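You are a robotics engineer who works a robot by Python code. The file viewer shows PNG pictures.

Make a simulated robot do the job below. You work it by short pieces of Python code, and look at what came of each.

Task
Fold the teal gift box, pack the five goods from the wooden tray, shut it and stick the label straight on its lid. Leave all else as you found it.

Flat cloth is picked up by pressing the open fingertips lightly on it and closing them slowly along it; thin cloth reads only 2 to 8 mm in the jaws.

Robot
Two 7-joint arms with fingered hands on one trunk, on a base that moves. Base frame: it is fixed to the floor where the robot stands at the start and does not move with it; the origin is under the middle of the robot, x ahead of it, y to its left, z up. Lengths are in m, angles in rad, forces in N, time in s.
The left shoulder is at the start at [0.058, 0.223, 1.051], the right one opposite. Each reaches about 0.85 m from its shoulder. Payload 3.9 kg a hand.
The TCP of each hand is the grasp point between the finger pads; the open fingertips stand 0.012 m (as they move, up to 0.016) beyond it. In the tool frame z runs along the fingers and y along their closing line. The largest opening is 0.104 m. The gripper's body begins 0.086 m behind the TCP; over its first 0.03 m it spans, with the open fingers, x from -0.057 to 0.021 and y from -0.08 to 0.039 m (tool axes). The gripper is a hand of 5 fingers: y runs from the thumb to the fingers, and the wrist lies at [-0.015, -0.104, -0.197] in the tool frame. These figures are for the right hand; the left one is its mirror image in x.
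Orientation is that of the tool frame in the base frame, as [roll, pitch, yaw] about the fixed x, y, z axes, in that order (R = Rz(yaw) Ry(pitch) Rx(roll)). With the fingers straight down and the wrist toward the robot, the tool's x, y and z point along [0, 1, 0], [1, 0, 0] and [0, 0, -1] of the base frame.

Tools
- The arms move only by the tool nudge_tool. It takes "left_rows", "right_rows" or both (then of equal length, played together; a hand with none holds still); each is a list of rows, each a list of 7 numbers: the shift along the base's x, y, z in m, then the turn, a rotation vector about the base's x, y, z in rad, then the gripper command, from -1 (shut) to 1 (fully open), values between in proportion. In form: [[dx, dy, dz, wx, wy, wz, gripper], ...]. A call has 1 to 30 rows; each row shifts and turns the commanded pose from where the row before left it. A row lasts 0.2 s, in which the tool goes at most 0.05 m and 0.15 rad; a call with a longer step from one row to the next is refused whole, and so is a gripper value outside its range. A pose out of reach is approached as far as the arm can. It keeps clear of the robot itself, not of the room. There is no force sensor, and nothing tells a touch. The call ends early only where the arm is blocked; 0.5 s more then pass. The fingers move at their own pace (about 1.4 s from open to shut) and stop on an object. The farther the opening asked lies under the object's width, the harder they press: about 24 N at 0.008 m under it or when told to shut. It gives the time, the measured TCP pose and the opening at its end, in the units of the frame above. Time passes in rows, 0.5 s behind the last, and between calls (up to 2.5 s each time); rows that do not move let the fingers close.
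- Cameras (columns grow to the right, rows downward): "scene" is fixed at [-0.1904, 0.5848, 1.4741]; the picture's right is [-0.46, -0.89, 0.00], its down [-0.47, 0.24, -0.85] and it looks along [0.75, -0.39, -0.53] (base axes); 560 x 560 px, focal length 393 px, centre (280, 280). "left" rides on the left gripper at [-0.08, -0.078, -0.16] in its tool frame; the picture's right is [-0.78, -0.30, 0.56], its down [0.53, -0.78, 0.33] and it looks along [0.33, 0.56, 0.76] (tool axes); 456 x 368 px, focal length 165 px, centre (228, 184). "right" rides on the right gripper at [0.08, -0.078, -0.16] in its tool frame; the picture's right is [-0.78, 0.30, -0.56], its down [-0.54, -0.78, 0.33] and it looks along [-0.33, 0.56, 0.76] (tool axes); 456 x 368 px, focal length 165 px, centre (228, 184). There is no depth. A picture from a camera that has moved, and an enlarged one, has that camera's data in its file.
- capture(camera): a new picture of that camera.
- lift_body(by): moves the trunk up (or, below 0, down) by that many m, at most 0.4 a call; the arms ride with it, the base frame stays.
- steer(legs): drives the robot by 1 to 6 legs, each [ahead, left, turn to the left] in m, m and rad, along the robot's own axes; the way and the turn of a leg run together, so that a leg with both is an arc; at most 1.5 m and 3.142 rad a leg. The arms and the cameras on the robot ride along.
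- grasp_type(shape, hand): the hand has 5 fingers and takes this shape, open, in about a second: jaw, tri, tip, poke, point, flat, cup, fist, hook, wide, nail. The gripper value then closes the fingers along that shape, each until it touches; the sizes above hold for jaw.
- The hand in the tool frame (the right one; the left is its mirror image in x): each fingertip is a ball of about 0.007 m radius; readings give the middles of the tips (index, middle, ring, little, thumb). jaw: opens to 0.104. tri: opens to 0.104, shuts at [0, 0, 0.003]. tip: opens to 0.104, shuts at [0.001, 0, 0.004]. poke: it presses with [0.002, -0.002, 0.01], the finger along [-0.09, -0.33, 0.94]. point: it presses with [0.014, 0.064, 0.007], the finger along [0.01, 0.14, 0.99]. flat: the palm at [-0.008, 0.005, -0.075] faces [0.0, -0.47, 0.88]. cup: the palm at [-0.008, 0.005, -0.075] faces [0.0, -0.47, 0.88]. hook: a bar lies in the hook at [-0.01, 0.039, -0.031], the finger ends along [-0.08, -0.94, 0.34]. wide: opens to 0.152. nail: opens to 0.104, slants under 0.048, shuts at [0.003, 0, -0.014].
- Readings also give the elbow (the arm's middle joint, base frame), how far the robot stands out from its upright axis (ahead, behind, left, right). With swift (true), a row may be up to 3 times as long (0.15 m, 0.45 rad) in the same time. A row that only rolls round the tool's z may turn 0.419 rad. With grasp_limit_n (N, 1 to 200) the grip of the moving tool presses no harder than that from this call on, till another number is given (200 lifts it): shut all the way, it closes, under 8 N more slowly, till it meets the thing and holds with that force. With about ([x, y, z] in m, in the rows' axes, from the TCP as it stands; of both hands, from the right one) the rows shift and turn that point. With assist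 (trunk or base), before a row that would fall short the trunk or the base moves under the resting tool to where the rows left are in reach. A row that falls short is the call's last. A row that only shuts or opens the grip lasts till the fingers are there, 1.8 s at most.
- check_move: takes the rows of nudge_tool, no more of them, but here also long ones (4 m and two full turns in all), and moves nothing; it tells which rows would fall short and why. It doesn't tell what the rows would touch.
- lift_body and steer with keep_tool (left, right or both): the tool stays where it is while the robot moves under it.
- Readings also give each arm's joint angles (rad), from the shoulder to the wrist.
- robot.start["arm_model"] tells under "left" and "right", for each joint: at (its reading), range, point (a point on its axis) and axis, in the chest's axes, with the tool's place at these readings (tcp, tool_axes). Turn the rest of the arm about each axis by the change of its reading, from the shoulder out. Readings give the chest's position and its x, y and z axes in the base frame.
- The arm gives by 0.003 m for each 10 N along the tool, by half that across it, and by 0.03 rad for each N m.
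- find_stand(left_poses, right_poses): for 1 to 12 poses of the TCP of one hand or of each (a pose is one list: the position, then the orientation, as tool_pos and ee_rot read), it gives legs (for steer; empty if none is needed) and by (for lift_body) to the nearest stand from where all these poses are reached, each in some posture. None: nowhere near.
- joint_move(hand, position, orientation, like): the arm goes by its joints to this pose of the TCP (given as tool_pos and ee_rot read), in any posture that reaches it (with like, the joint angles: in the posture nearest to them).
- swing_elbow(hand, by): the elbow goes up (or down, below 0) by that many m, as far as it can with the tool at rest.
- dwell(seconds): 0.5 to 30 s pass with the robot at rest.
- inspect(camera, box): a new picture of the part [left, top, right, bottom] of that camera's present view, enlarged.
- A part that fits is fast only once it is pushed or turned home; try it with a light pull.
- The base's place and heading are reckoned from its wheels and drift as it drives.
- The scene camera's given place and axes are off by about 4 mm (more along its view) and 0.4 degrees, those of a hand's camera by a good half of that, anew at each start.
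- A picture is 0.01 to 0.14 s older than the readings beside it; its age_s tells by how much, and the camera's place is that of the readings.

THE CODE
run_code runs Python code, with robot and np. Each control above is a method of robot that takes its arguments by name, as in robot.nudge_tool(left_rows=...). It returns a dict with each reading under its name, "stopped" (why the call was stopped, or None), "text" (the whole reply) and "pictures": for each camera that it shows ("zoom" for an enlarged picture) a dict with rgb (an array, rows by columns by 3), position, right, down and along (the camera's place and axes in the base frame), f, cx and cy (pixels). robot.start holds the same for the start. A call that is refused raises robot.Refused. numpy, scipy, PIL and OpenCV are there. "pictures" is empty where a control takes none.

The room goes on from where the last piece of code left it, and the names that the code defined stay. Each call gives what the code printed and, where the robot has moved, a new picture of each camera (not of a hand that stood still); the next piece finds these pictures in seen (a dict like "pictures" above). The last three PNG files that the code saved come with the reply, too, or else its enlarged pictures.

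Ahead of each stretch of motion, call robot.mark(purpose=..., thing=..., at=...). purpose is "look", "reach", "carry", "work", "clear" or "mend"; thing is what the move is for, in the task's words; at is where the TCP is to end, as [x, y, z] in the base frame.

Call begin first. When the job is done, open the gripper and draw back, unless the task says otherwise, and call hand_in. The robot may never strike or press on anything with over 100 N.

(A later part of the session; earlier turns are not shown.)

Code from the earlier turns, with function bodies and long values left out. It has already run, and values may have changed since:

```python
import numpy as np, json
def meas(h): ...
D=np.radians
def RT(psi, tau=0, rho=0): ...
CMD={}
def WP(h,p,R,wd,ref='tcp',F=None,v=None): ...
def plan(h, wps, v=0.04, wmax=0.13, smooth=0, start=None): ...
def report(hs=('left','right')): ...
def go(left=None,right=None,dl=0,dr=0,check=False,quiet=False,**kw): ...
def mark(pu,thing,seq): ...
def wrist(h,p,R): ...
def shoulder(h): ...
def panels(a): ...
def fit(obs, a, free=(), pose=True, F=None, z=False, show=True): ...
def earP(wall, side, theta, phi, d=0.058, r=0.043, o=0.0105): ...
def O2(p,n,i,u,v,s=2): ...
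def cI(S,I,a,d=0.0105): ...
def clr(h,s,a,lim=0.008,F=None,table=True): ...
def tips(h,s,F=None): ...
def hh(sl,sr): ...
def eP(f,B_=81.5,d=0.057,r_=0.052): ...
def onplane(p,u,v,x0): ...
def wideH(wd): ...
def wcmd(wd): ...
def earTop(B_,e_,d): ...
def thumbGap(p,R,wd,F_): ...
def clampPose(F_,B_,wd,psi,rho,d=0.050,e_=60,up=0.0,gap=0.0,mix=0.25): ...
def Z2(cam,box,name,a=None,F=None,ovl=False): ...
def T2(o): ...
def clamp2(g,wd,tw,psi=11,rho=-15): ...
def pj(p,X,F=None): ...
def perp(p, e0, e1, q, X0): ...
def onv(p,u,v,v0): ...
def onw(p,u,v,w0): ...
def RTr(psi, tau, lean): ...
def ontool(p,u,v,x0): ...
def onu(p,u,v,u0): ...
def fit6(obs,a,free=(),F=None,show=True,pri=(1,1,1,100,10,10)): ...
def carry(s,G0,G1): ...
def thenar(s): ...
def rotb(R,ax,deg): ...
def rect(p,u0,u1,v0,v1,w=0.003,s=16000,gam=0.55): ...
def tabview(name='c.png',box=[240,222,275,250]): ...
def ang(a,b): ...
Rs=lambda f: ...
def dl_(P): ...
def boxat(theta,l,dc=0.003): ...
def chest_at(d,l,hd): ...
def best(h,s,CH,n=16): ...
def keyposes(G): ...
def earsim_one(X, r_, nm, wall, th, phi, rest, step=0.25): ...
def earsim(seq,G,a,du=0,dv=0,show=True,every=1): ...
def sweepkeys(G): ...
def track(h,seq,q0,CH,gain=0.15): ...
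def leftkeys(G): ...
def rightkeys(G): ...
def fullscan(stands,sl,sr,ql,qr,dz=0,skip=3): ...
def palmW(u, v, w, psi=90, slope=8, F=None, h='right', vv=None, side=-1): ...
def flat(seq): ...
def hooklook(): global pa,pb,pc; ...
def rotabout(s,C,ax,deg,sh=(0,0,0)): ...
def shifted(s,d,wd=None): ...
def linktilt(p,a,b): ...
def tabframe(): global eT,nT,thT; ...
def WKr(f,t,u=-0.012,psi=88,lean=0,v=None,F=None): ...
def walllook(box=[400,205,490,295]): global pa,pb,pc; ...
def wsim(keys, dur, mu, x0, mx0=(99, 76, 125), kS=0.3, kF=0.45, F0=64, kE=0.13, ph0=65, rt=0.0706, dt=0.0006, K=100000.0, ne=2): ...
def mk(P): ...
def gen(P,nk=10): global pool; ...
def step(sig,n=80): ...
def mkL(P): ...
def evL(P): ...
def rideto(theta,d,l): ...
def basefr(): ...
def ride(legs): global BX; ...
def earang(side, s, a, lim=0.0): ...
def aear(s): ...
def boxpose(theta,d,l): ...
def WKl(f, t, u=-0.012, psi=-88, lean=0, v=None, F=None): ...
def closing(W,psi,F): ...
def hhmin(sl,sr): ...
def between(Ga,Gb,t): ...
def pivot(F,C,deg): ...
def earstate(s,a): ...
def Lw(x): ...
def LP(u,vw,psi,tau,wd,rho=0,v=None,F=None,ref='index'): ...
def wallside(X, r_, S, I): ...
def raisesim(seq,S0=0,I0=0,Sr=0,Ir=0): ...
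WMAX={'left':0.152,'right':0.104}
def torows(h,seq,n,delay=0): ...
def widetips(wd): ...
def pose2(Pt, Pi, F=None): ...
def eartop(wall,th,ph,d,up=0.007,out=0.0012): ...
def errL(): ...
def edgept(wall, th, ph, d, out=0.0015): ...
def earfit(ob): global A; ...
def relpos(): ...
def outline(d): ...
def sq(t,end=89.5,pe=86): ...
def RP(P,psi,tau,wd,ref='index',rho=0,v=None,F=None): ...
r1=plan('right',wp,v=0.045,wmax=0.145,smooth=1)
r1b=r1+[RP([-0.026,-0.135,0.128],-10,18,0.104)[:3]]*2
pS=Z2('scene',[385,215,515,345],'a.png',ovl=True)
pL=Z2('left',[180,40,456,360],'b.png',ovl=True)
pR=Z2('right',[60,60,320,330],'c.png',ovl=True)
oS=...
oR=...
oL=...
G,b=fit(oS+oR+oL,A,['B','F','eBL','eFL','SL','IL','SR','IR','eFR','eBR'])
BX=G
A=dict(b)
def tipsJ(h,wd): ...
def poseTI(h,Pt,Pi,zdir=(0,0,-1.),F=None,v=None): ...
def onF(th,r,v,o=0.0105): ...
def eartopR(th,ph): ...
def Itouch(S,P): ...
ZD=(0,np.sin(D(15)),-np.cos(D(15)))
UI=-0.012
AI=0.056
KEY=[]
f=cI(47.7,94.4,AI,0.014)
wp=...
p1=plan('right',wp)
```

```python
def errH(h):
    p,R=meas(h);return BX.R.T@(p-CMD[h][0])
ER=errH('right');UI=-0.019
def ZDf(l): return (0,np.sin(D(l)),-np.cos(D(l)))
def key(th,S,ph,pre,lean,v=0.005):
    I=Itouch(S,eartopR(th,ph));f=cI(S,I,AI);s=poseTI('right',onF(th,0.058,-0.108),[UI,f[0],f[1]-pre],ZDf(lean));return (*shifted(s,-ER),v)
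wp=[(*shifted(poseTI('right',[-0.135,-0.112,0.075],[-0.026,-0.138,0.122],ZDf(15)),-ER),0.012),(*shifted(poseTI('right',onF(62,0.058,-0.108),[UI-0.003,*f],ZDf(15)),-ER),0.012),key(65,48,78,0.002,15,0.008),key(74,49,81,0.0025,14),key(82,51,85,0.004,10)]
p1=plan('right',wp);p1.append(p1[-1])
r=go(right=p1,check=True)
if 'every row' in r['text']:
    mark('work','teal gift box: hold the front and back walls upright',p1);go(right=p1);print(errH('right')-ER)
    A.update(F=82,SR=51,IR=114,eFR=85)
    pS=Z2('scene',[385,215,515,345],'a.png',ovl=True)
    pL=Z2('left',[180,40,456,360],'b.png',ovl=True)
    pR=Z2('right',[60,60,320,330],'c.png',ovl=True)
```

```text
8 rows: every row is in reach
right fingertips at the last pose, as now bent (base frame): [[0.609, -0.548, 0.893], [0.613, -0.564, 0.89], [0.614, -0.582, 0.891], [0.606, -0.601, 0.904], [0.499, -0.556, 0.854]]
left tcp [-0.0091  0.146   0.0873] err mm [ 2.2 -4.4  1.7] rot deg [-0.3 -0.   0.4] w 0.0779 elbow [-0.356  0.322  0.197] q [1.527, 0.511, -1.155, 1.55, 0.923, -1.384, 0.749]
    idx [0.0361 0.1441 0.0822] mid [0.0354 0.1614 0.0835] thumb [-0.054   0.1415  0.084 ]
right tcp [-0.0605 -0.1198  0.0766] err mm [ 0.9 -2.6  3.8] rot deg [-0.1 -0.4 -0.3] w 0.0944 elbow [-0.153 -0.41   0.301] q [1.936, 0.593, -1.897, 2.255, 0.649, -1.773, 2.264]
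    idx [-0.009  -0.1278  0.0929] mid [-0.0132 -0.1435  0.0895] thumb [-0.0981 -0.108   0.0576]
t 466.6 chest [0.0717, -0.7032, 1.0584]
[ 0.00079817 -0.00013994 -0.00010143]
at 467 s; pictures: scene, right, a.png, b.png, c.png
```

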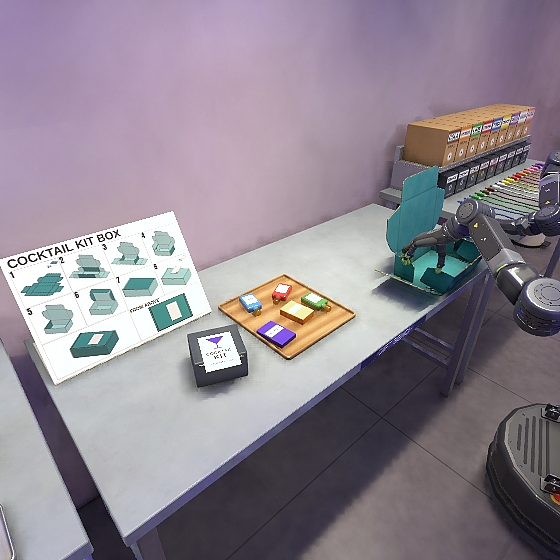

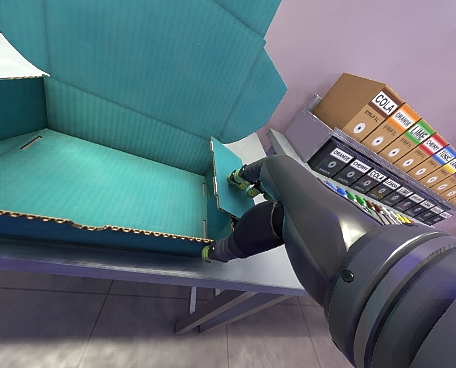

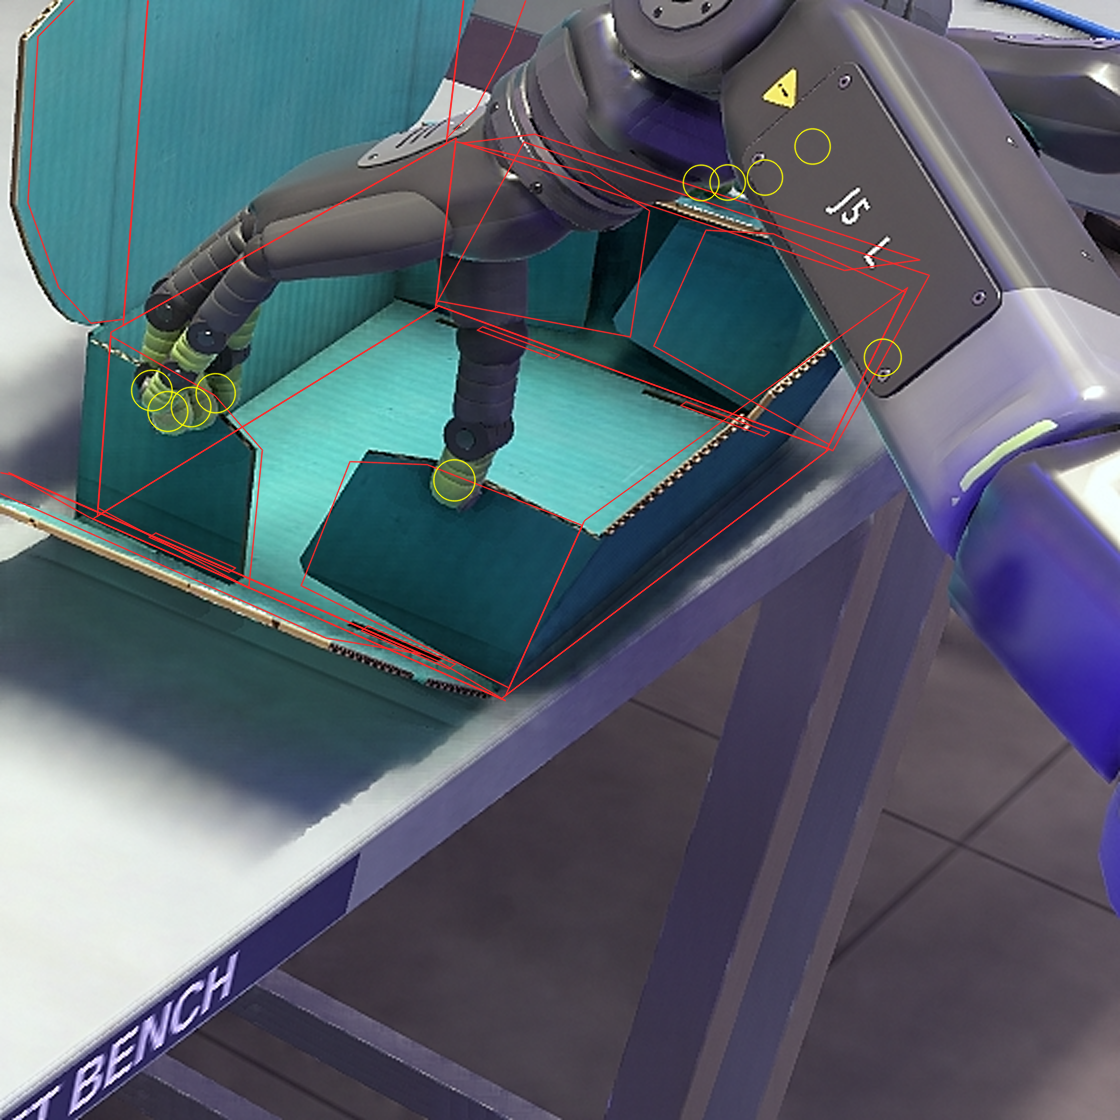

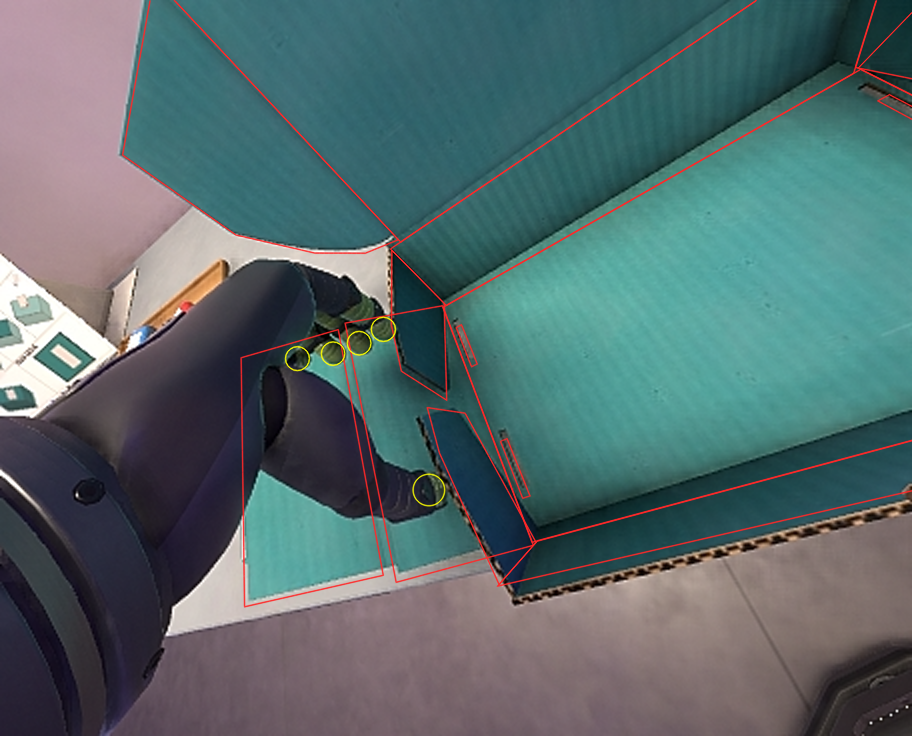

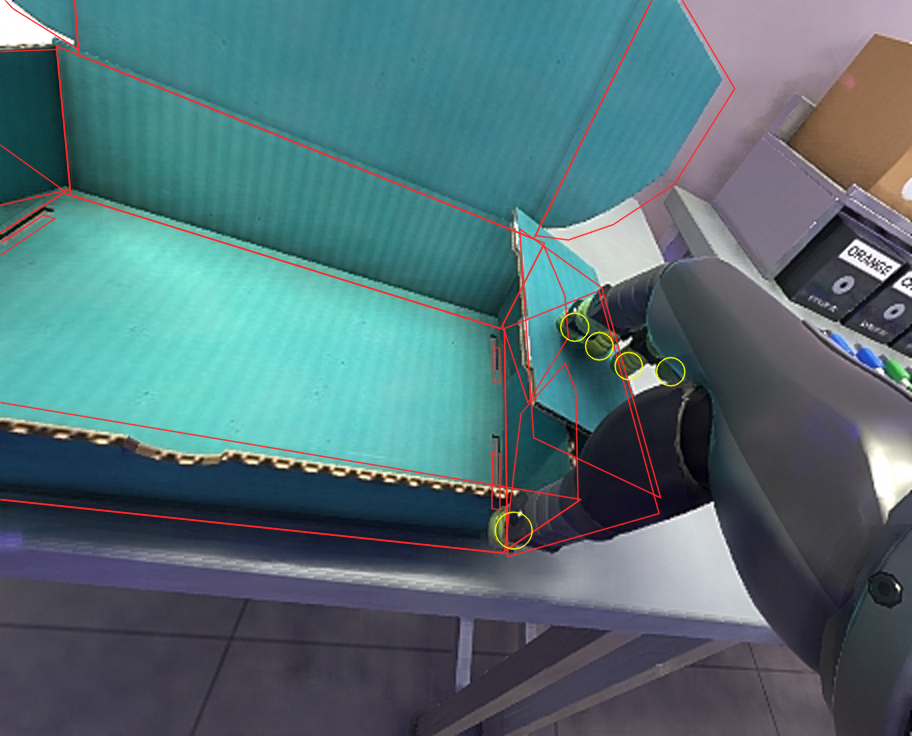

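```python
oS=[O2(pS,'slotR0','c',686,405),O2(pS,'slotL0','c',396,642),O2(pS,'F',2,599,535),O2(pS,'B',2,88,339),O2(pS,'eBL',2,257,449),O2(pS,'eFL',2,368,452),O2(pS,'eFL',1,301,566),O2(pS,'base',2,78,511),O2(pS,'base',3,399,299),O2(pS,'IL',1,331,644),O2(pS,'eFR',1,616,326)]
oR=[O2(pR,'base',2,76,191),O2(pR,'base',3,495,319),O2(pR,'F',3,517,489),O2(pR,'IR',1,533,397),O2(pR,'IR',2,515,209),O2(pR,'SR',2,596,270),O2(pR,'slotR0','c',497,466)]
oL=[O2(pL,'base',2,441,302),O2(pL,'base',1,528,529),O2(pL,'F',2,514,597),O2(pL,'B',2,391,248),O2(pL,'base',3,838,62),O2(pL,'IL',1,249,598)]
G,b=fit(oS+oR+oL,A,['B','F','eBL','eFL','SL','SR','IR','eFR']);BX=G;A=dict(b);report();relpos()
print(np.round(panels(A)['IR'],3).tolist(),np.round(panels(A)['eFR'][2:4],3).tolist(),np.round(panels(A)['eBR'][2:4],3).tolist(),Itouch(A['SR'],eartopR(A['F'],A['eFR'])))
pL=Z2('left',[380,0,456,120],'b.png',ovl=True)
pR=Z2('right',[190,130,280,250],'c.png',ovl=True)
pS=Z2('scene',[445,225,495,275],'a.png',ovl=True)
```

```text
shift [ 0.0091  0.0012 -0.    ] turn 1.32 heading 17.83 {'B': np.float64(85.7), 'F': np.float64(73.5), 'eBL': np.float64(77.9), 'eFL': np.float64(80.2), 'SL': np.float64(34.5), 'SR': np.float64(54.5), 'IR': np.float64(107.5), 'eFR': np.float64(97.4)} res mm [ 3.7  1.1 -1.7 -0.8 -0.3 -1.4  3.  -3.2 -0.1 -0.2 -1.6 -1.5 -2.5 -1.9 -1.5  1.6  4.1 -0.3 -4.8 -1.6  1.   0.9 -6.8 -3.1  4.  -0.8 23.9  4.3  0.3
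  1.6 -0.3 -1.1 -4.8  2.7 -1.  -3.3 -3.2  0.6  0.2  0.2 -2.6  0.9 -4.3 -0.9 -2.5  0.7 -1.5  0.6]
left tcp [-0.0149  0.1452  0.0873] err mm [ 2.1 -4.5  1.7] rot deg [-0.3 -0.   0.4] w 0.0779 elbow [-0.357  0.329  0.197] q [1.527, 0.511, -1.155, 1.55, 0.923, -1.384, 0.749]
    idx [0.0303 0.1422 0.0822] mid [0.03   0.1595 0.0835] thumb [-0.0598  0.1417  0.084 ]
right tcp [-0.0723 -0.1194  0.0766] err mm [ 0.8 -2.6  3.8] rot deg [-0.1 -0.4 -0.3] w 0.0944 elbow [-0.171 -0.408  0.301] q [1.936, 0.593, -1.897, 2.255, 0.649, -1.773, 2.264]
    idx [-0.0211 -0.1285  0.0929] mid [-0.0256 -0.1442  0.0895] thumb [-0.1097 -0.1067  0.0576]
t 466.6 chest [0.0717, -0.7032, 1.0584]
thumb d,r,out mm [47.3 71.1  6.3]
index d,r,out mm [60.5 75.1  2.1]
[[-0.08, -0.172, 0.072], [-0.078, -0.1, 0.095], [0.078, -0.1, 0.095], [0.08, -0.172, 0.072]] [[-0.025, -0.116, 0.082], [-0.052, -0.119, 0.086]] [[0.01, -0.139, 0.068], [0.035, -0.135, 0.078]] 109.75
at 467 s; pictures: b.png, c.png, a.png
```

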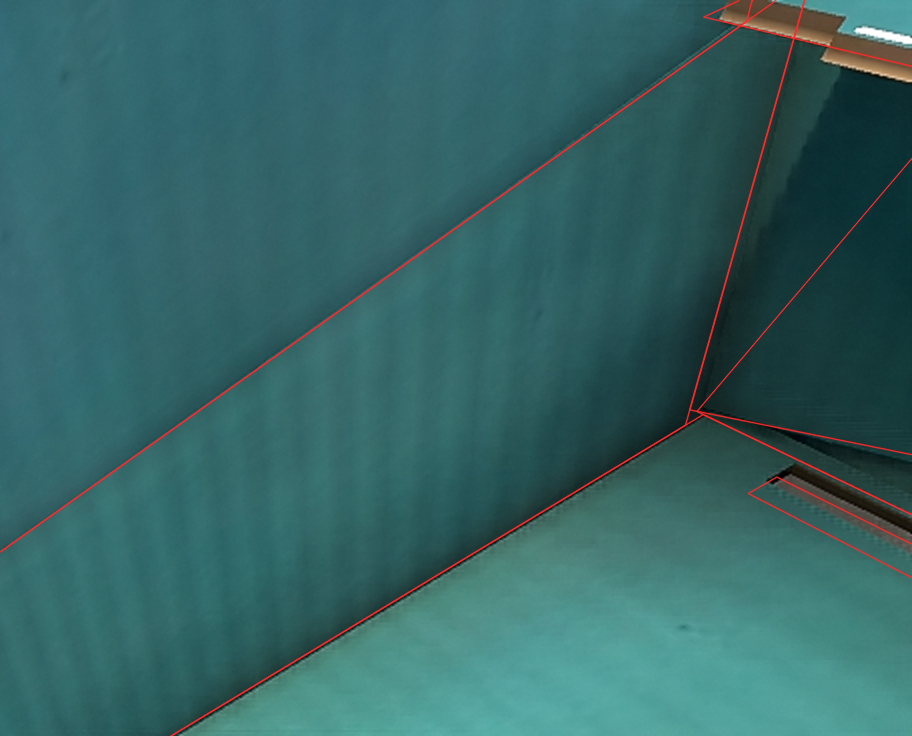

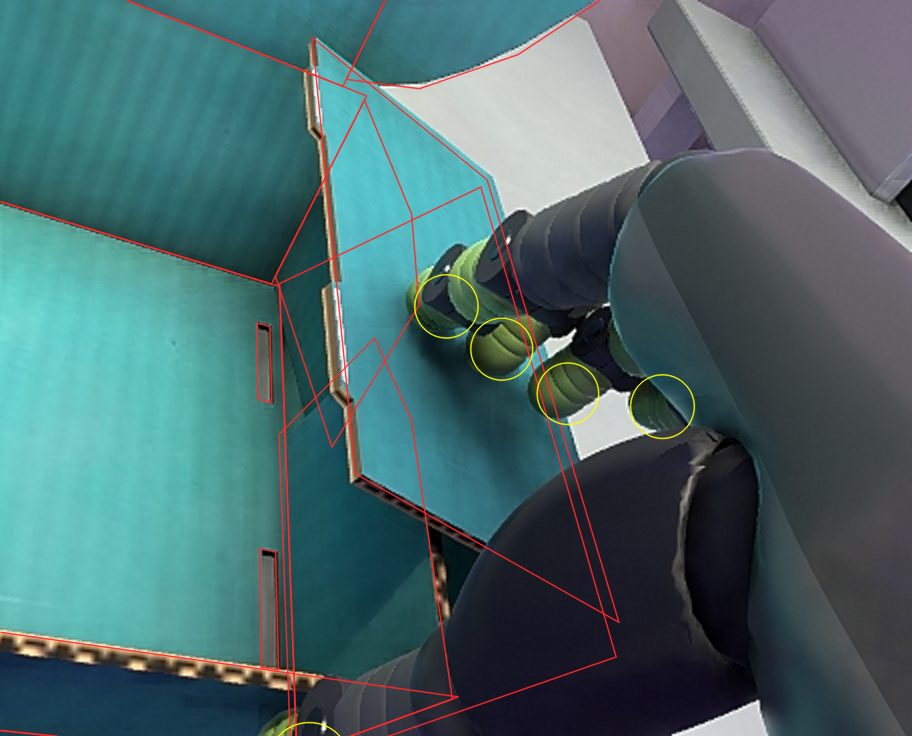

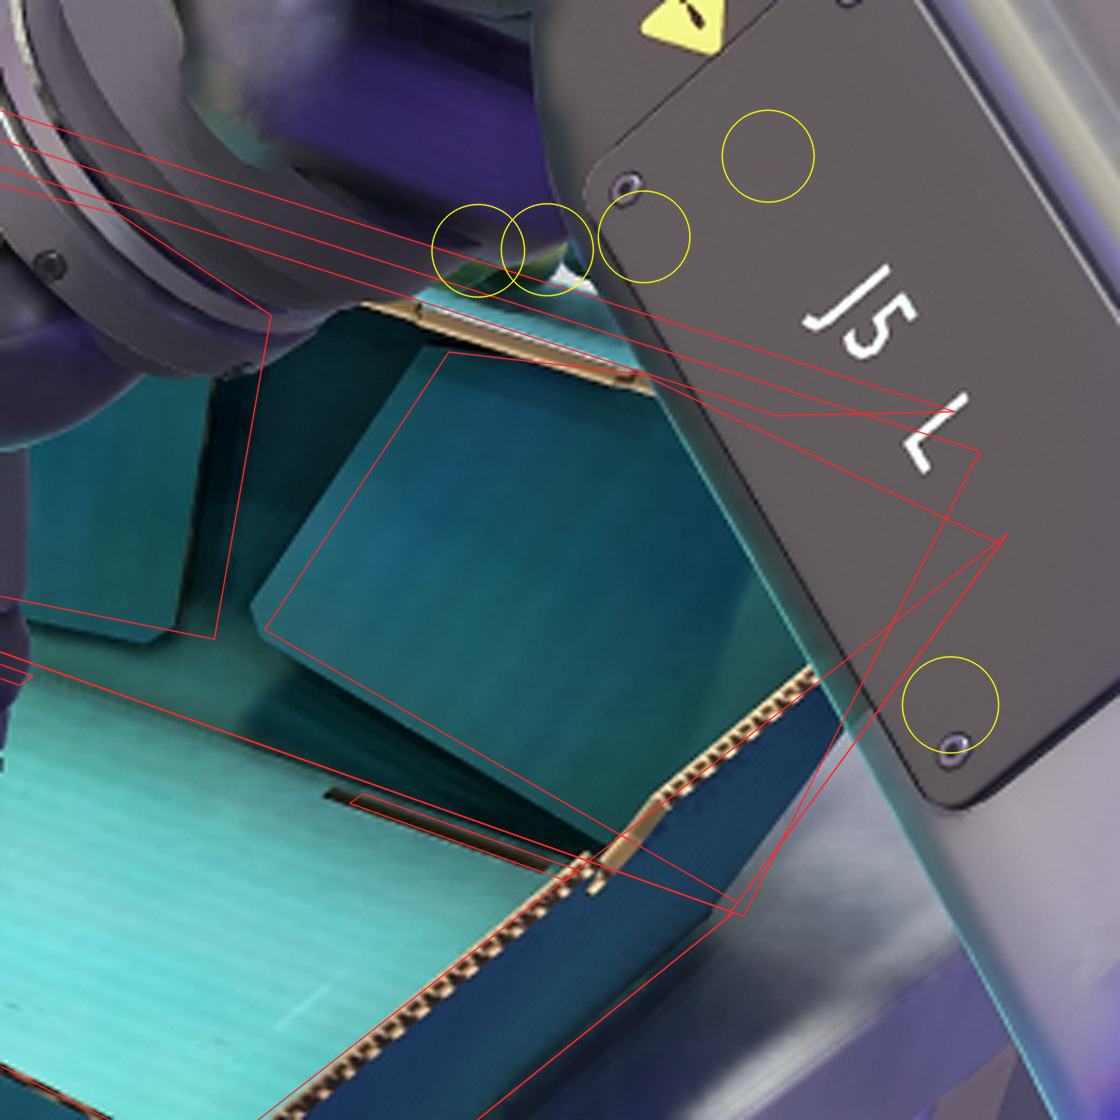

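```python
A.update(F=75,eFR=94);UI=-0.02;AI=0.052
def key(th,S,ph,pre,lean,v=0.005):
    I=Itouch(S,eartopR(th,ph));f=cI(S,I,AI);print(th,S+I,np.round(f,4));s=poseTI('right',onF(th,0.058,-0.108),[UI,f[0],f[1]-pre],ZDf(lean));return (*shifted(s,-ER),v)
p2=plan('right',[key(78,54,93,0.005,10),key(84,55,93,0.006,8),key(90,55,92,0.007,5)]);p2.append(p2[-1])
print(np.round(BX.b(CMD['right'][0]),4),CMD['right'][2],[(np.round(BX.b(s[0]),4),round(s[2],3)) for s in p2])
r=go(right=p2,check=True)
if 'every row' in r['text']:
    go(right=p2);print(errH('right')-ER)
    A.update(F=89,SR=55,IR=119,eFR=92,eBR=85)
    pS=Z2('scene',[385,215,515,345],'a.png',ovl=True)
    pL=Z2('left',[180,40,456,360],'b.png',ovl=True)
    pR=Z2('right',[60,60,320,330],'c.png',ovl=True)
```

```text
78 165.75 [-0.1247  0.0943]
84 171.25 [-0.1213  0.0903]
90 177.5 [-0.1193  0.0846]
[-0.0731 -0.1168  0.0728] 0.07579813647530917 [(array([-0.0688, -0.117 ,  0.0724]), np.float64(0.077)), (array([-0.0645, -0.1172,  0.072 ]), np.float64(0.079)), (array([-0.0608, -0.1156,  0.0706]), np.float64(0.071)), (array([-0.0574, -0.1144,  0.0681]), np.float64(0.062)), (array([-0.0574, -0.1144,  0.0681]), np.float64(0.062))]
5 rows: every row is in reach
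right fingertips at the last pose, as now bent (base frame): [[0.622, -0.538, 0.88], [0.623, -0.555, 0.878], [0.621, -0.572, 0.879], [0.619, -0.589, 0.893], [0.528, -0.551, 0.857]]
left tcp [-0.0144  0.1442  0.0873] err mm [ 2.5 -5.5  1.7] rot deg [-0.1  0.2  0.1] w 0.0806 elbow [-0.354  0.329  0.196] q [1.529, 0.51, -1.155, 1.546, 0.927, -1.386, 0.745]
    idx [0.0317 0.1412 0.0822] mid [0.0307 0.1579 0.0849] thumb [-0.0603  0.1417  0.0842]
right tcp [-0.0559 -0.1179  0.0802] err mm [ 1.6 -3.5 12.1] rot deg [-0.1 -1.8 -0.2] w 0.0532 elbow [-0.175 -0.406  0.311] q [1.984, 0.6, -1.871, 2.14, 0.805, -1.66, 2.094]
    idx [-0.0184 -0.12    0.0866] mid [-0.0194 -0.1375  0.0862] thumb [-0.0803 -0.112   0.0708]
t 468.1 chest [0.0717, -0.7047, 1.0571]
[ 0.00151425 -0.00097138  0.00812618]
at 468 s; pictures: scene, right, a.png, b.png, c.png
```

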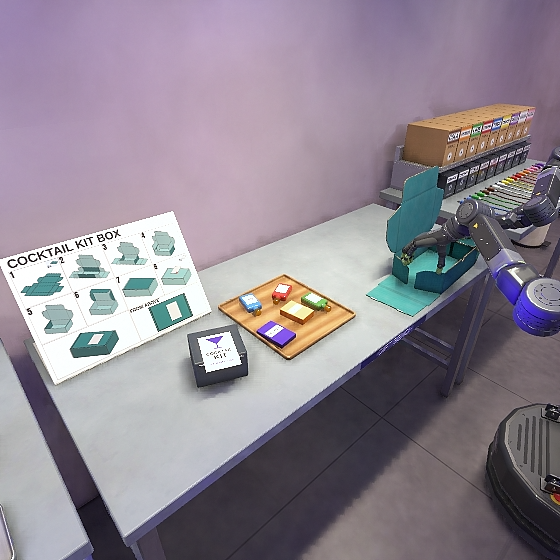

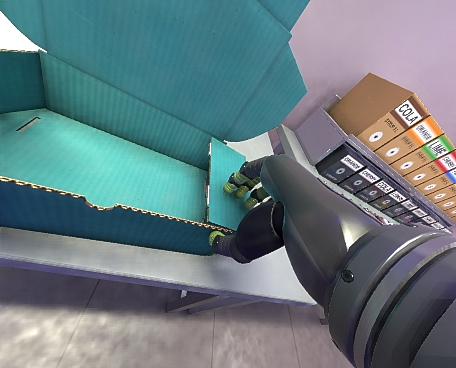

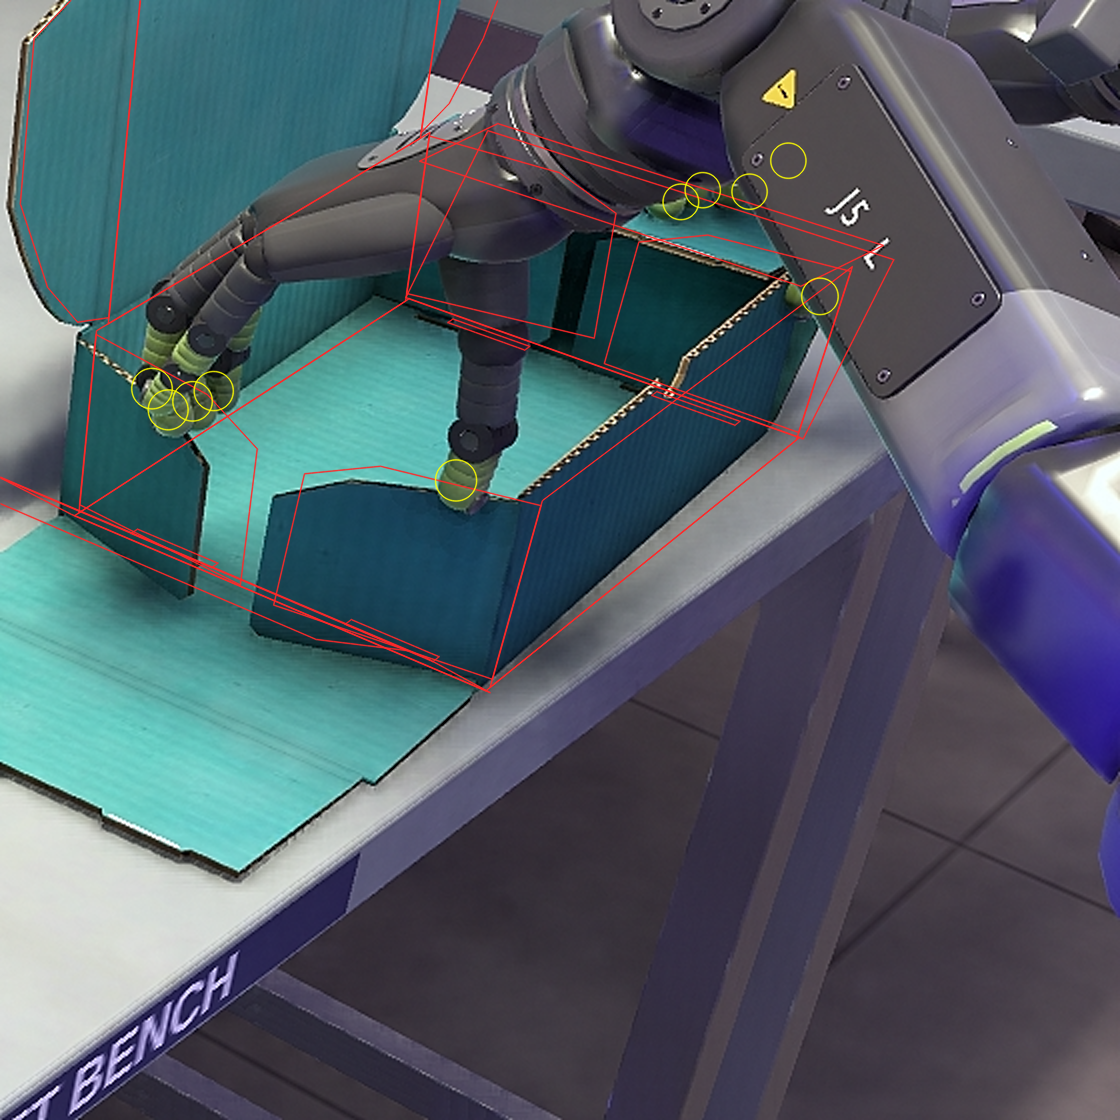

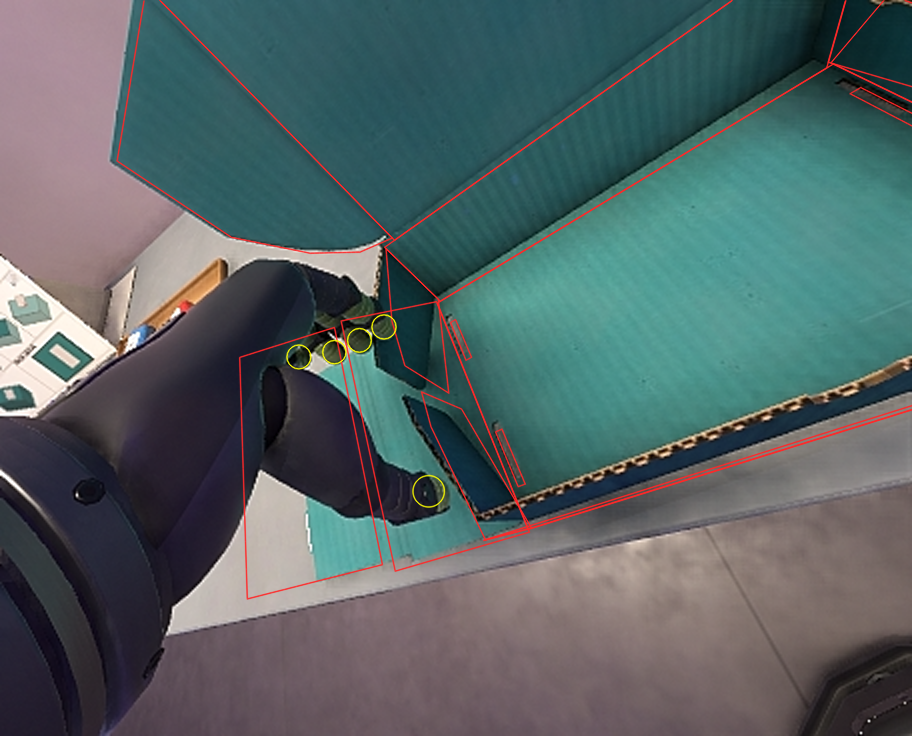

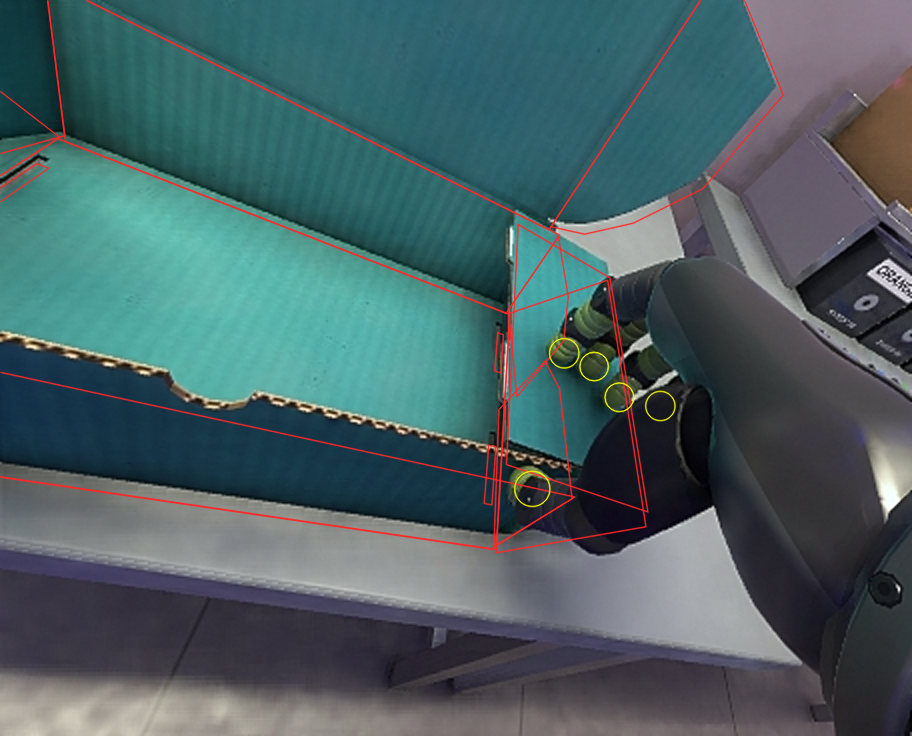

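```python
oS=[O2(pS,'slotR1','c',453,326),O2(pS,'F',2,517,499),O2(pS,'F',3,790,268),O2(pS,'B',2,78,335),O2(pS,'eBL',2,207,465),O2(pS,'eBL',1,191,598),O2(pS,'eFL',2,273,495),O2(pS,'eFL',1,251,633),O2(pS,'base',2,63,514),O2(pS,'base',3,372,295),O2(pS,'IL',1,238,872),O2(pS,'SL',1,373,781),O2(pS,'base',1,477,688),O2(pS,'fL',4,24,42)]
oR=[O2(pR,'base',2,64,133),O2(pR,'IR',2,515,210),O2(pR,'SR',2,610,264),O2(pR,'B',3,552,227)]
oL=[O2(pL,'base',2,434,301),O2(pL,'F',2,481,514),O2(pL,'B',2,383,248),O2(pL,'base',3,814,61),O2(pL,'IL',1,314,581),O2(pL,'eFL',2,406,397)]
G,b=fit(oS+oR+oL,dict(A,SL=5,IL=3,F=92,eFL=62,eBL=62),['B','F','eBL','eFL','SL','IL','SR','IR','lid']);BX=G;A=dict(b);report();relpos()
pS=Z2('scene',[360,235,480,355],'a.png',ovl=True)
pL=Z2('left',[180,120,330,300],'b.png',ovl=True)
pR=Z2('right',[170,120,300,270],'c.png',ovl=True)
```

```text
shift [ 0.0082  0.0006 -0.    ] turn 1.59 heading 19.41 {'B': np.float64(87.3), 'F': np.float64(93.4), 'eBL': np.float64(64.5), 'eFL': np.float64(70.4), 'SL': np.float64(-1.3), 'IL': np.float64(4.7), 'SR': np.float64(54.8), 'IR': np.float64(118.2), 'lid': np.float64(-1.8)} res mm [ 2.9  0.  -0.9 -4.   6.7 -6.8  2.8 -1.8  0.6 -0.4 -0.7  0.2 -1.5  0.3 -0.5 -0.8 -1.3 -0.2  3.3 -1.5 -0.2 -2.5  0.3 -0.2 -0.6 -1.7  0.2 -1.  -3.9
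 -0.8  0.5  0.4 -5.7  1.8  1.9 -2.1 -1.6 -0.7 -1.6 -1.4 -2.2 -0.9 -3.1 -1.4  3.5  2.  -0.7 -0.8]
left tcp [-0.0186  0.1442  0.0873] err mm [ 2.4 -5.5  1.7] rot deg [-0.1  0.2  0.1] w 0.0806 elbow [-0.352  0.338  0.196] q [1.529, 0.51, -1.155, 1.546, 0.927, -1.386, 0.745]
    idx [0.0274 0.1399 0.0822] mid [0.0269 0.1566 0.0849] thumb [-0.0646  0.1429  0.0842]
right tcp [-0.0673 -0.1166  0.0802] err mm [ 1.5 -3.5 12.1] rot deg [-0.2 -1.8 -0.2] w 0.0532 elbow [-0.195 -0.402  0.311] q [1.984, 0.6, -1.871, 2.14, 0.805, -1.66, 2.094]
    idx [-0.03   -0.1198  0.0866] mid [-0.0314 -0.1373  0.0862] thumb [-0.0916 -0.1101  0.0708]
t 468.1 chest [0.0717, -0.7047, 1.0571]
thumb d,r,out mm [18.5 82.2  9.9]
index d,r,out mm [ 59.5  76.5 -14.4]
at 468 s; pictures: a.png, b.png, c.png
```

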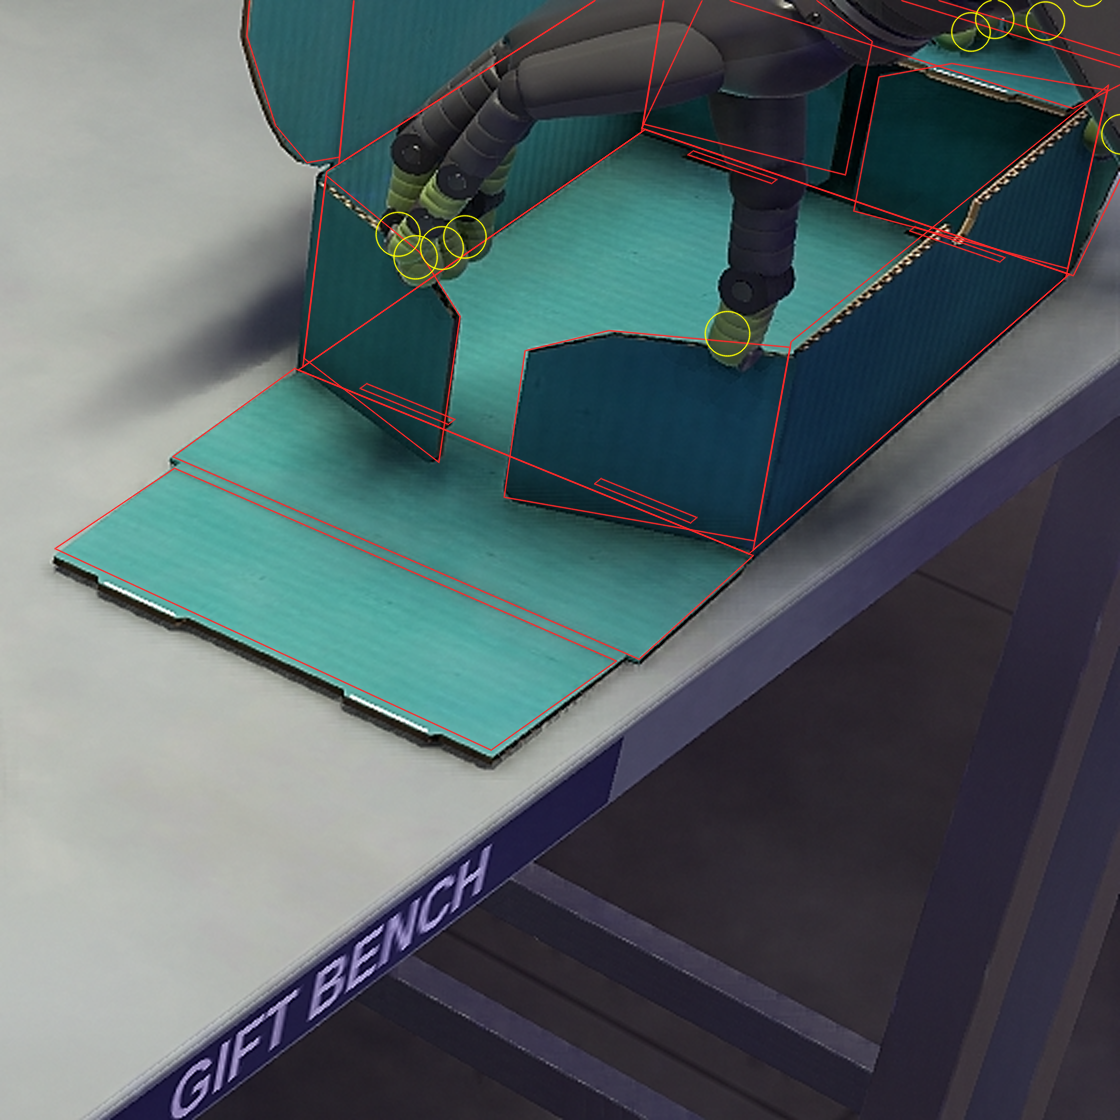

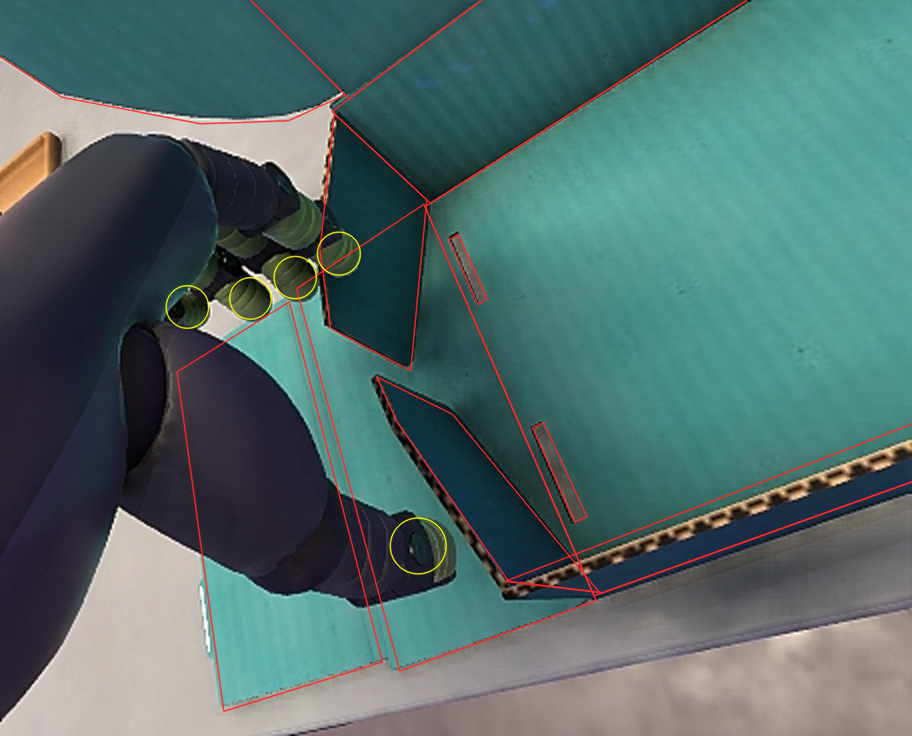

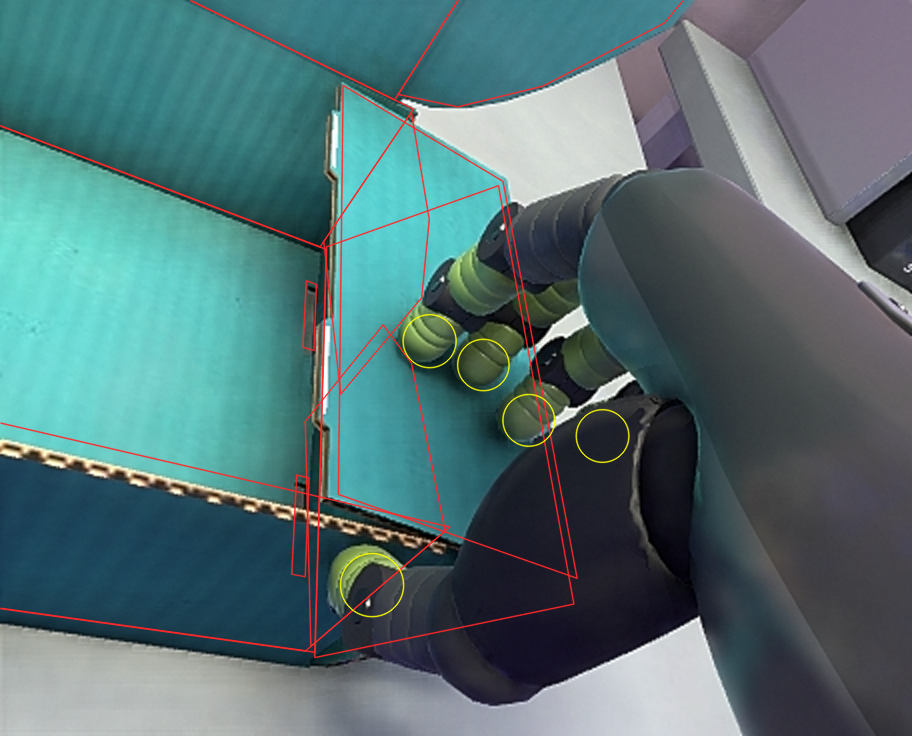

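```python
A.update(F=92,SL=0,IL=2)
EL_=np.array([0.001,-0.004,-0.0005]);RL=RT(4,0,0)
def LT(p,wd,v=None,R=None): return (*shifted(WP('left',p,RL if R is None else R,wd)[:3],-EL_),v)
wp=[(*shifted(CMD['left'],(0,0.003,0.016)),0.01),LT([-0.004,0.185,0.092],0.074,0.025),LT([0,0.188,0.058],0.07,0.025),LT([0,0.16,0.052],0.068,0.015),LT([0,0.128,0.052],0.066,0.012)]
e1=plan('left',wp,smooth=1);e1.append(e1[-1])
for s in e1: print(np.round(BX.b(s[0]),3),earstate(shifted(s,EL_),A),clr('left',shifted(s,EL_),A,0.005) if BX.b(s[0])[2]>0.06 else '')
r=go(left=e1,check=True)
```

```text
[-0.021  0.153  0.094] (None, None) {}
[-0.017  0.161  0.098] (None, None) {}
[-0.011  0.176  0.093] (None, None) {}
[-0.005  0.187  0.08 ] ((37, 'thumb'), (46, 'index')) {}
[-0.002  0.188  0.064] ((43, 'thumb'), (49, 'index')) {}
[-0.001  0.179  0.056] ((51, 'thumb'), (57, 'index')) 
[-0.001  0.166  0.053] ((63, 'thumb'), (68, 'index')) 
[-0.001  0.154  0.053] ((77, 'thumb'), (81, 'index')) 
[-0.001  0.143  0.052] ((93, 'thumb'), (94, 'index')) 
[-0.001  0.132  0.052] ((110, 'thumb'), (107, 'index')) 
[-0.001  0.132  0.052] ((110, 'thumb'), (107, 'index')) 
11 rows: every row is in reach
left fingertips at the last pose, as now bent (base frame): [[0.598, -0.282, 0.85], [0.591, -0.267, 0.851], [0.585, -0.251, 0.855], [0.58, -0.237, 0.869], [0.511, -0.314, 0.852]]
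at 468 s; pictures: scene
```

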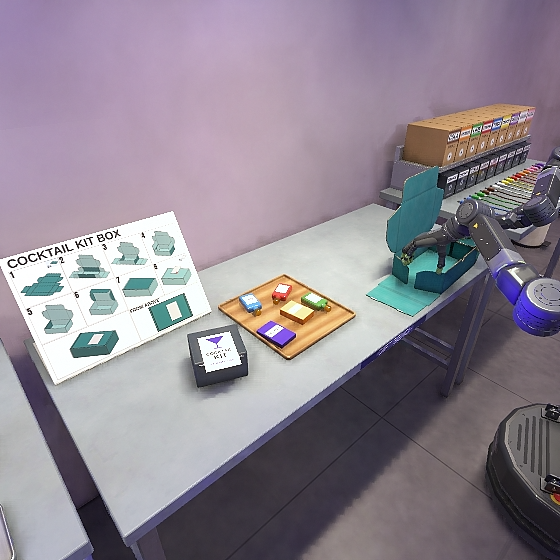

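```python
wp[-1]=LT([0,0.133,0.052],0.066,0.012)
e1=plan('left',wp,smooth=1);e1.append(e1[-1])
robot.mark(purpose='mend',thing='teal gift box: push the left ears off the left wall',at=[float(x) for x in e1[-1][0]])
go(left=e1)
A.update(eFL=100,eBL=100,SL=10)
pS=Z2('scene',[360,235,480,355],'a.png',ovl=True)
pL=Z2('left',[150,110,350,330],'b.png',ovl=True)
pR=Z2('right',[0,40,320,290],'c.png',ovl=True)
```

```text
left tcp [-0.0002  0.135   0.0507] err mm [ 0.8 -2.  -1.8] rot deg [-0.2 -0.  -0.1] w 0.0599 elbow [-0.342  0.318  0.182] q [1.487, 0.443, -1.189, 1.449, 0.867, -1.33, 0.766]
    idx [0.0377 0.1317 0.0467] mid [0.038  0.1478 0.0466] thumb [-0.0358  0.1316  0.0483]
right tcp [-0.0663 -0.1154  0.0783] err mm [ 2.5 -2.3 10.2] rot deg [-0.5 -1.8 -0.3] w 0.0623 elbow [-0.197 -0.408  0.314] q [1.983, 0.597, -1.873, 2.135, 0.806, -1.662, 2.091]
    idx [-0.0289 -0.1187  0.0847] mid [-0.0312 -0.1357  0.0837] thumb [-0.1029 -0.1055  0.0656]
t 470.7 chest [0.07, -0.705, 1.0592]
at 471 s; pictures: scene, right, left, a.png, b.png, c.png
```

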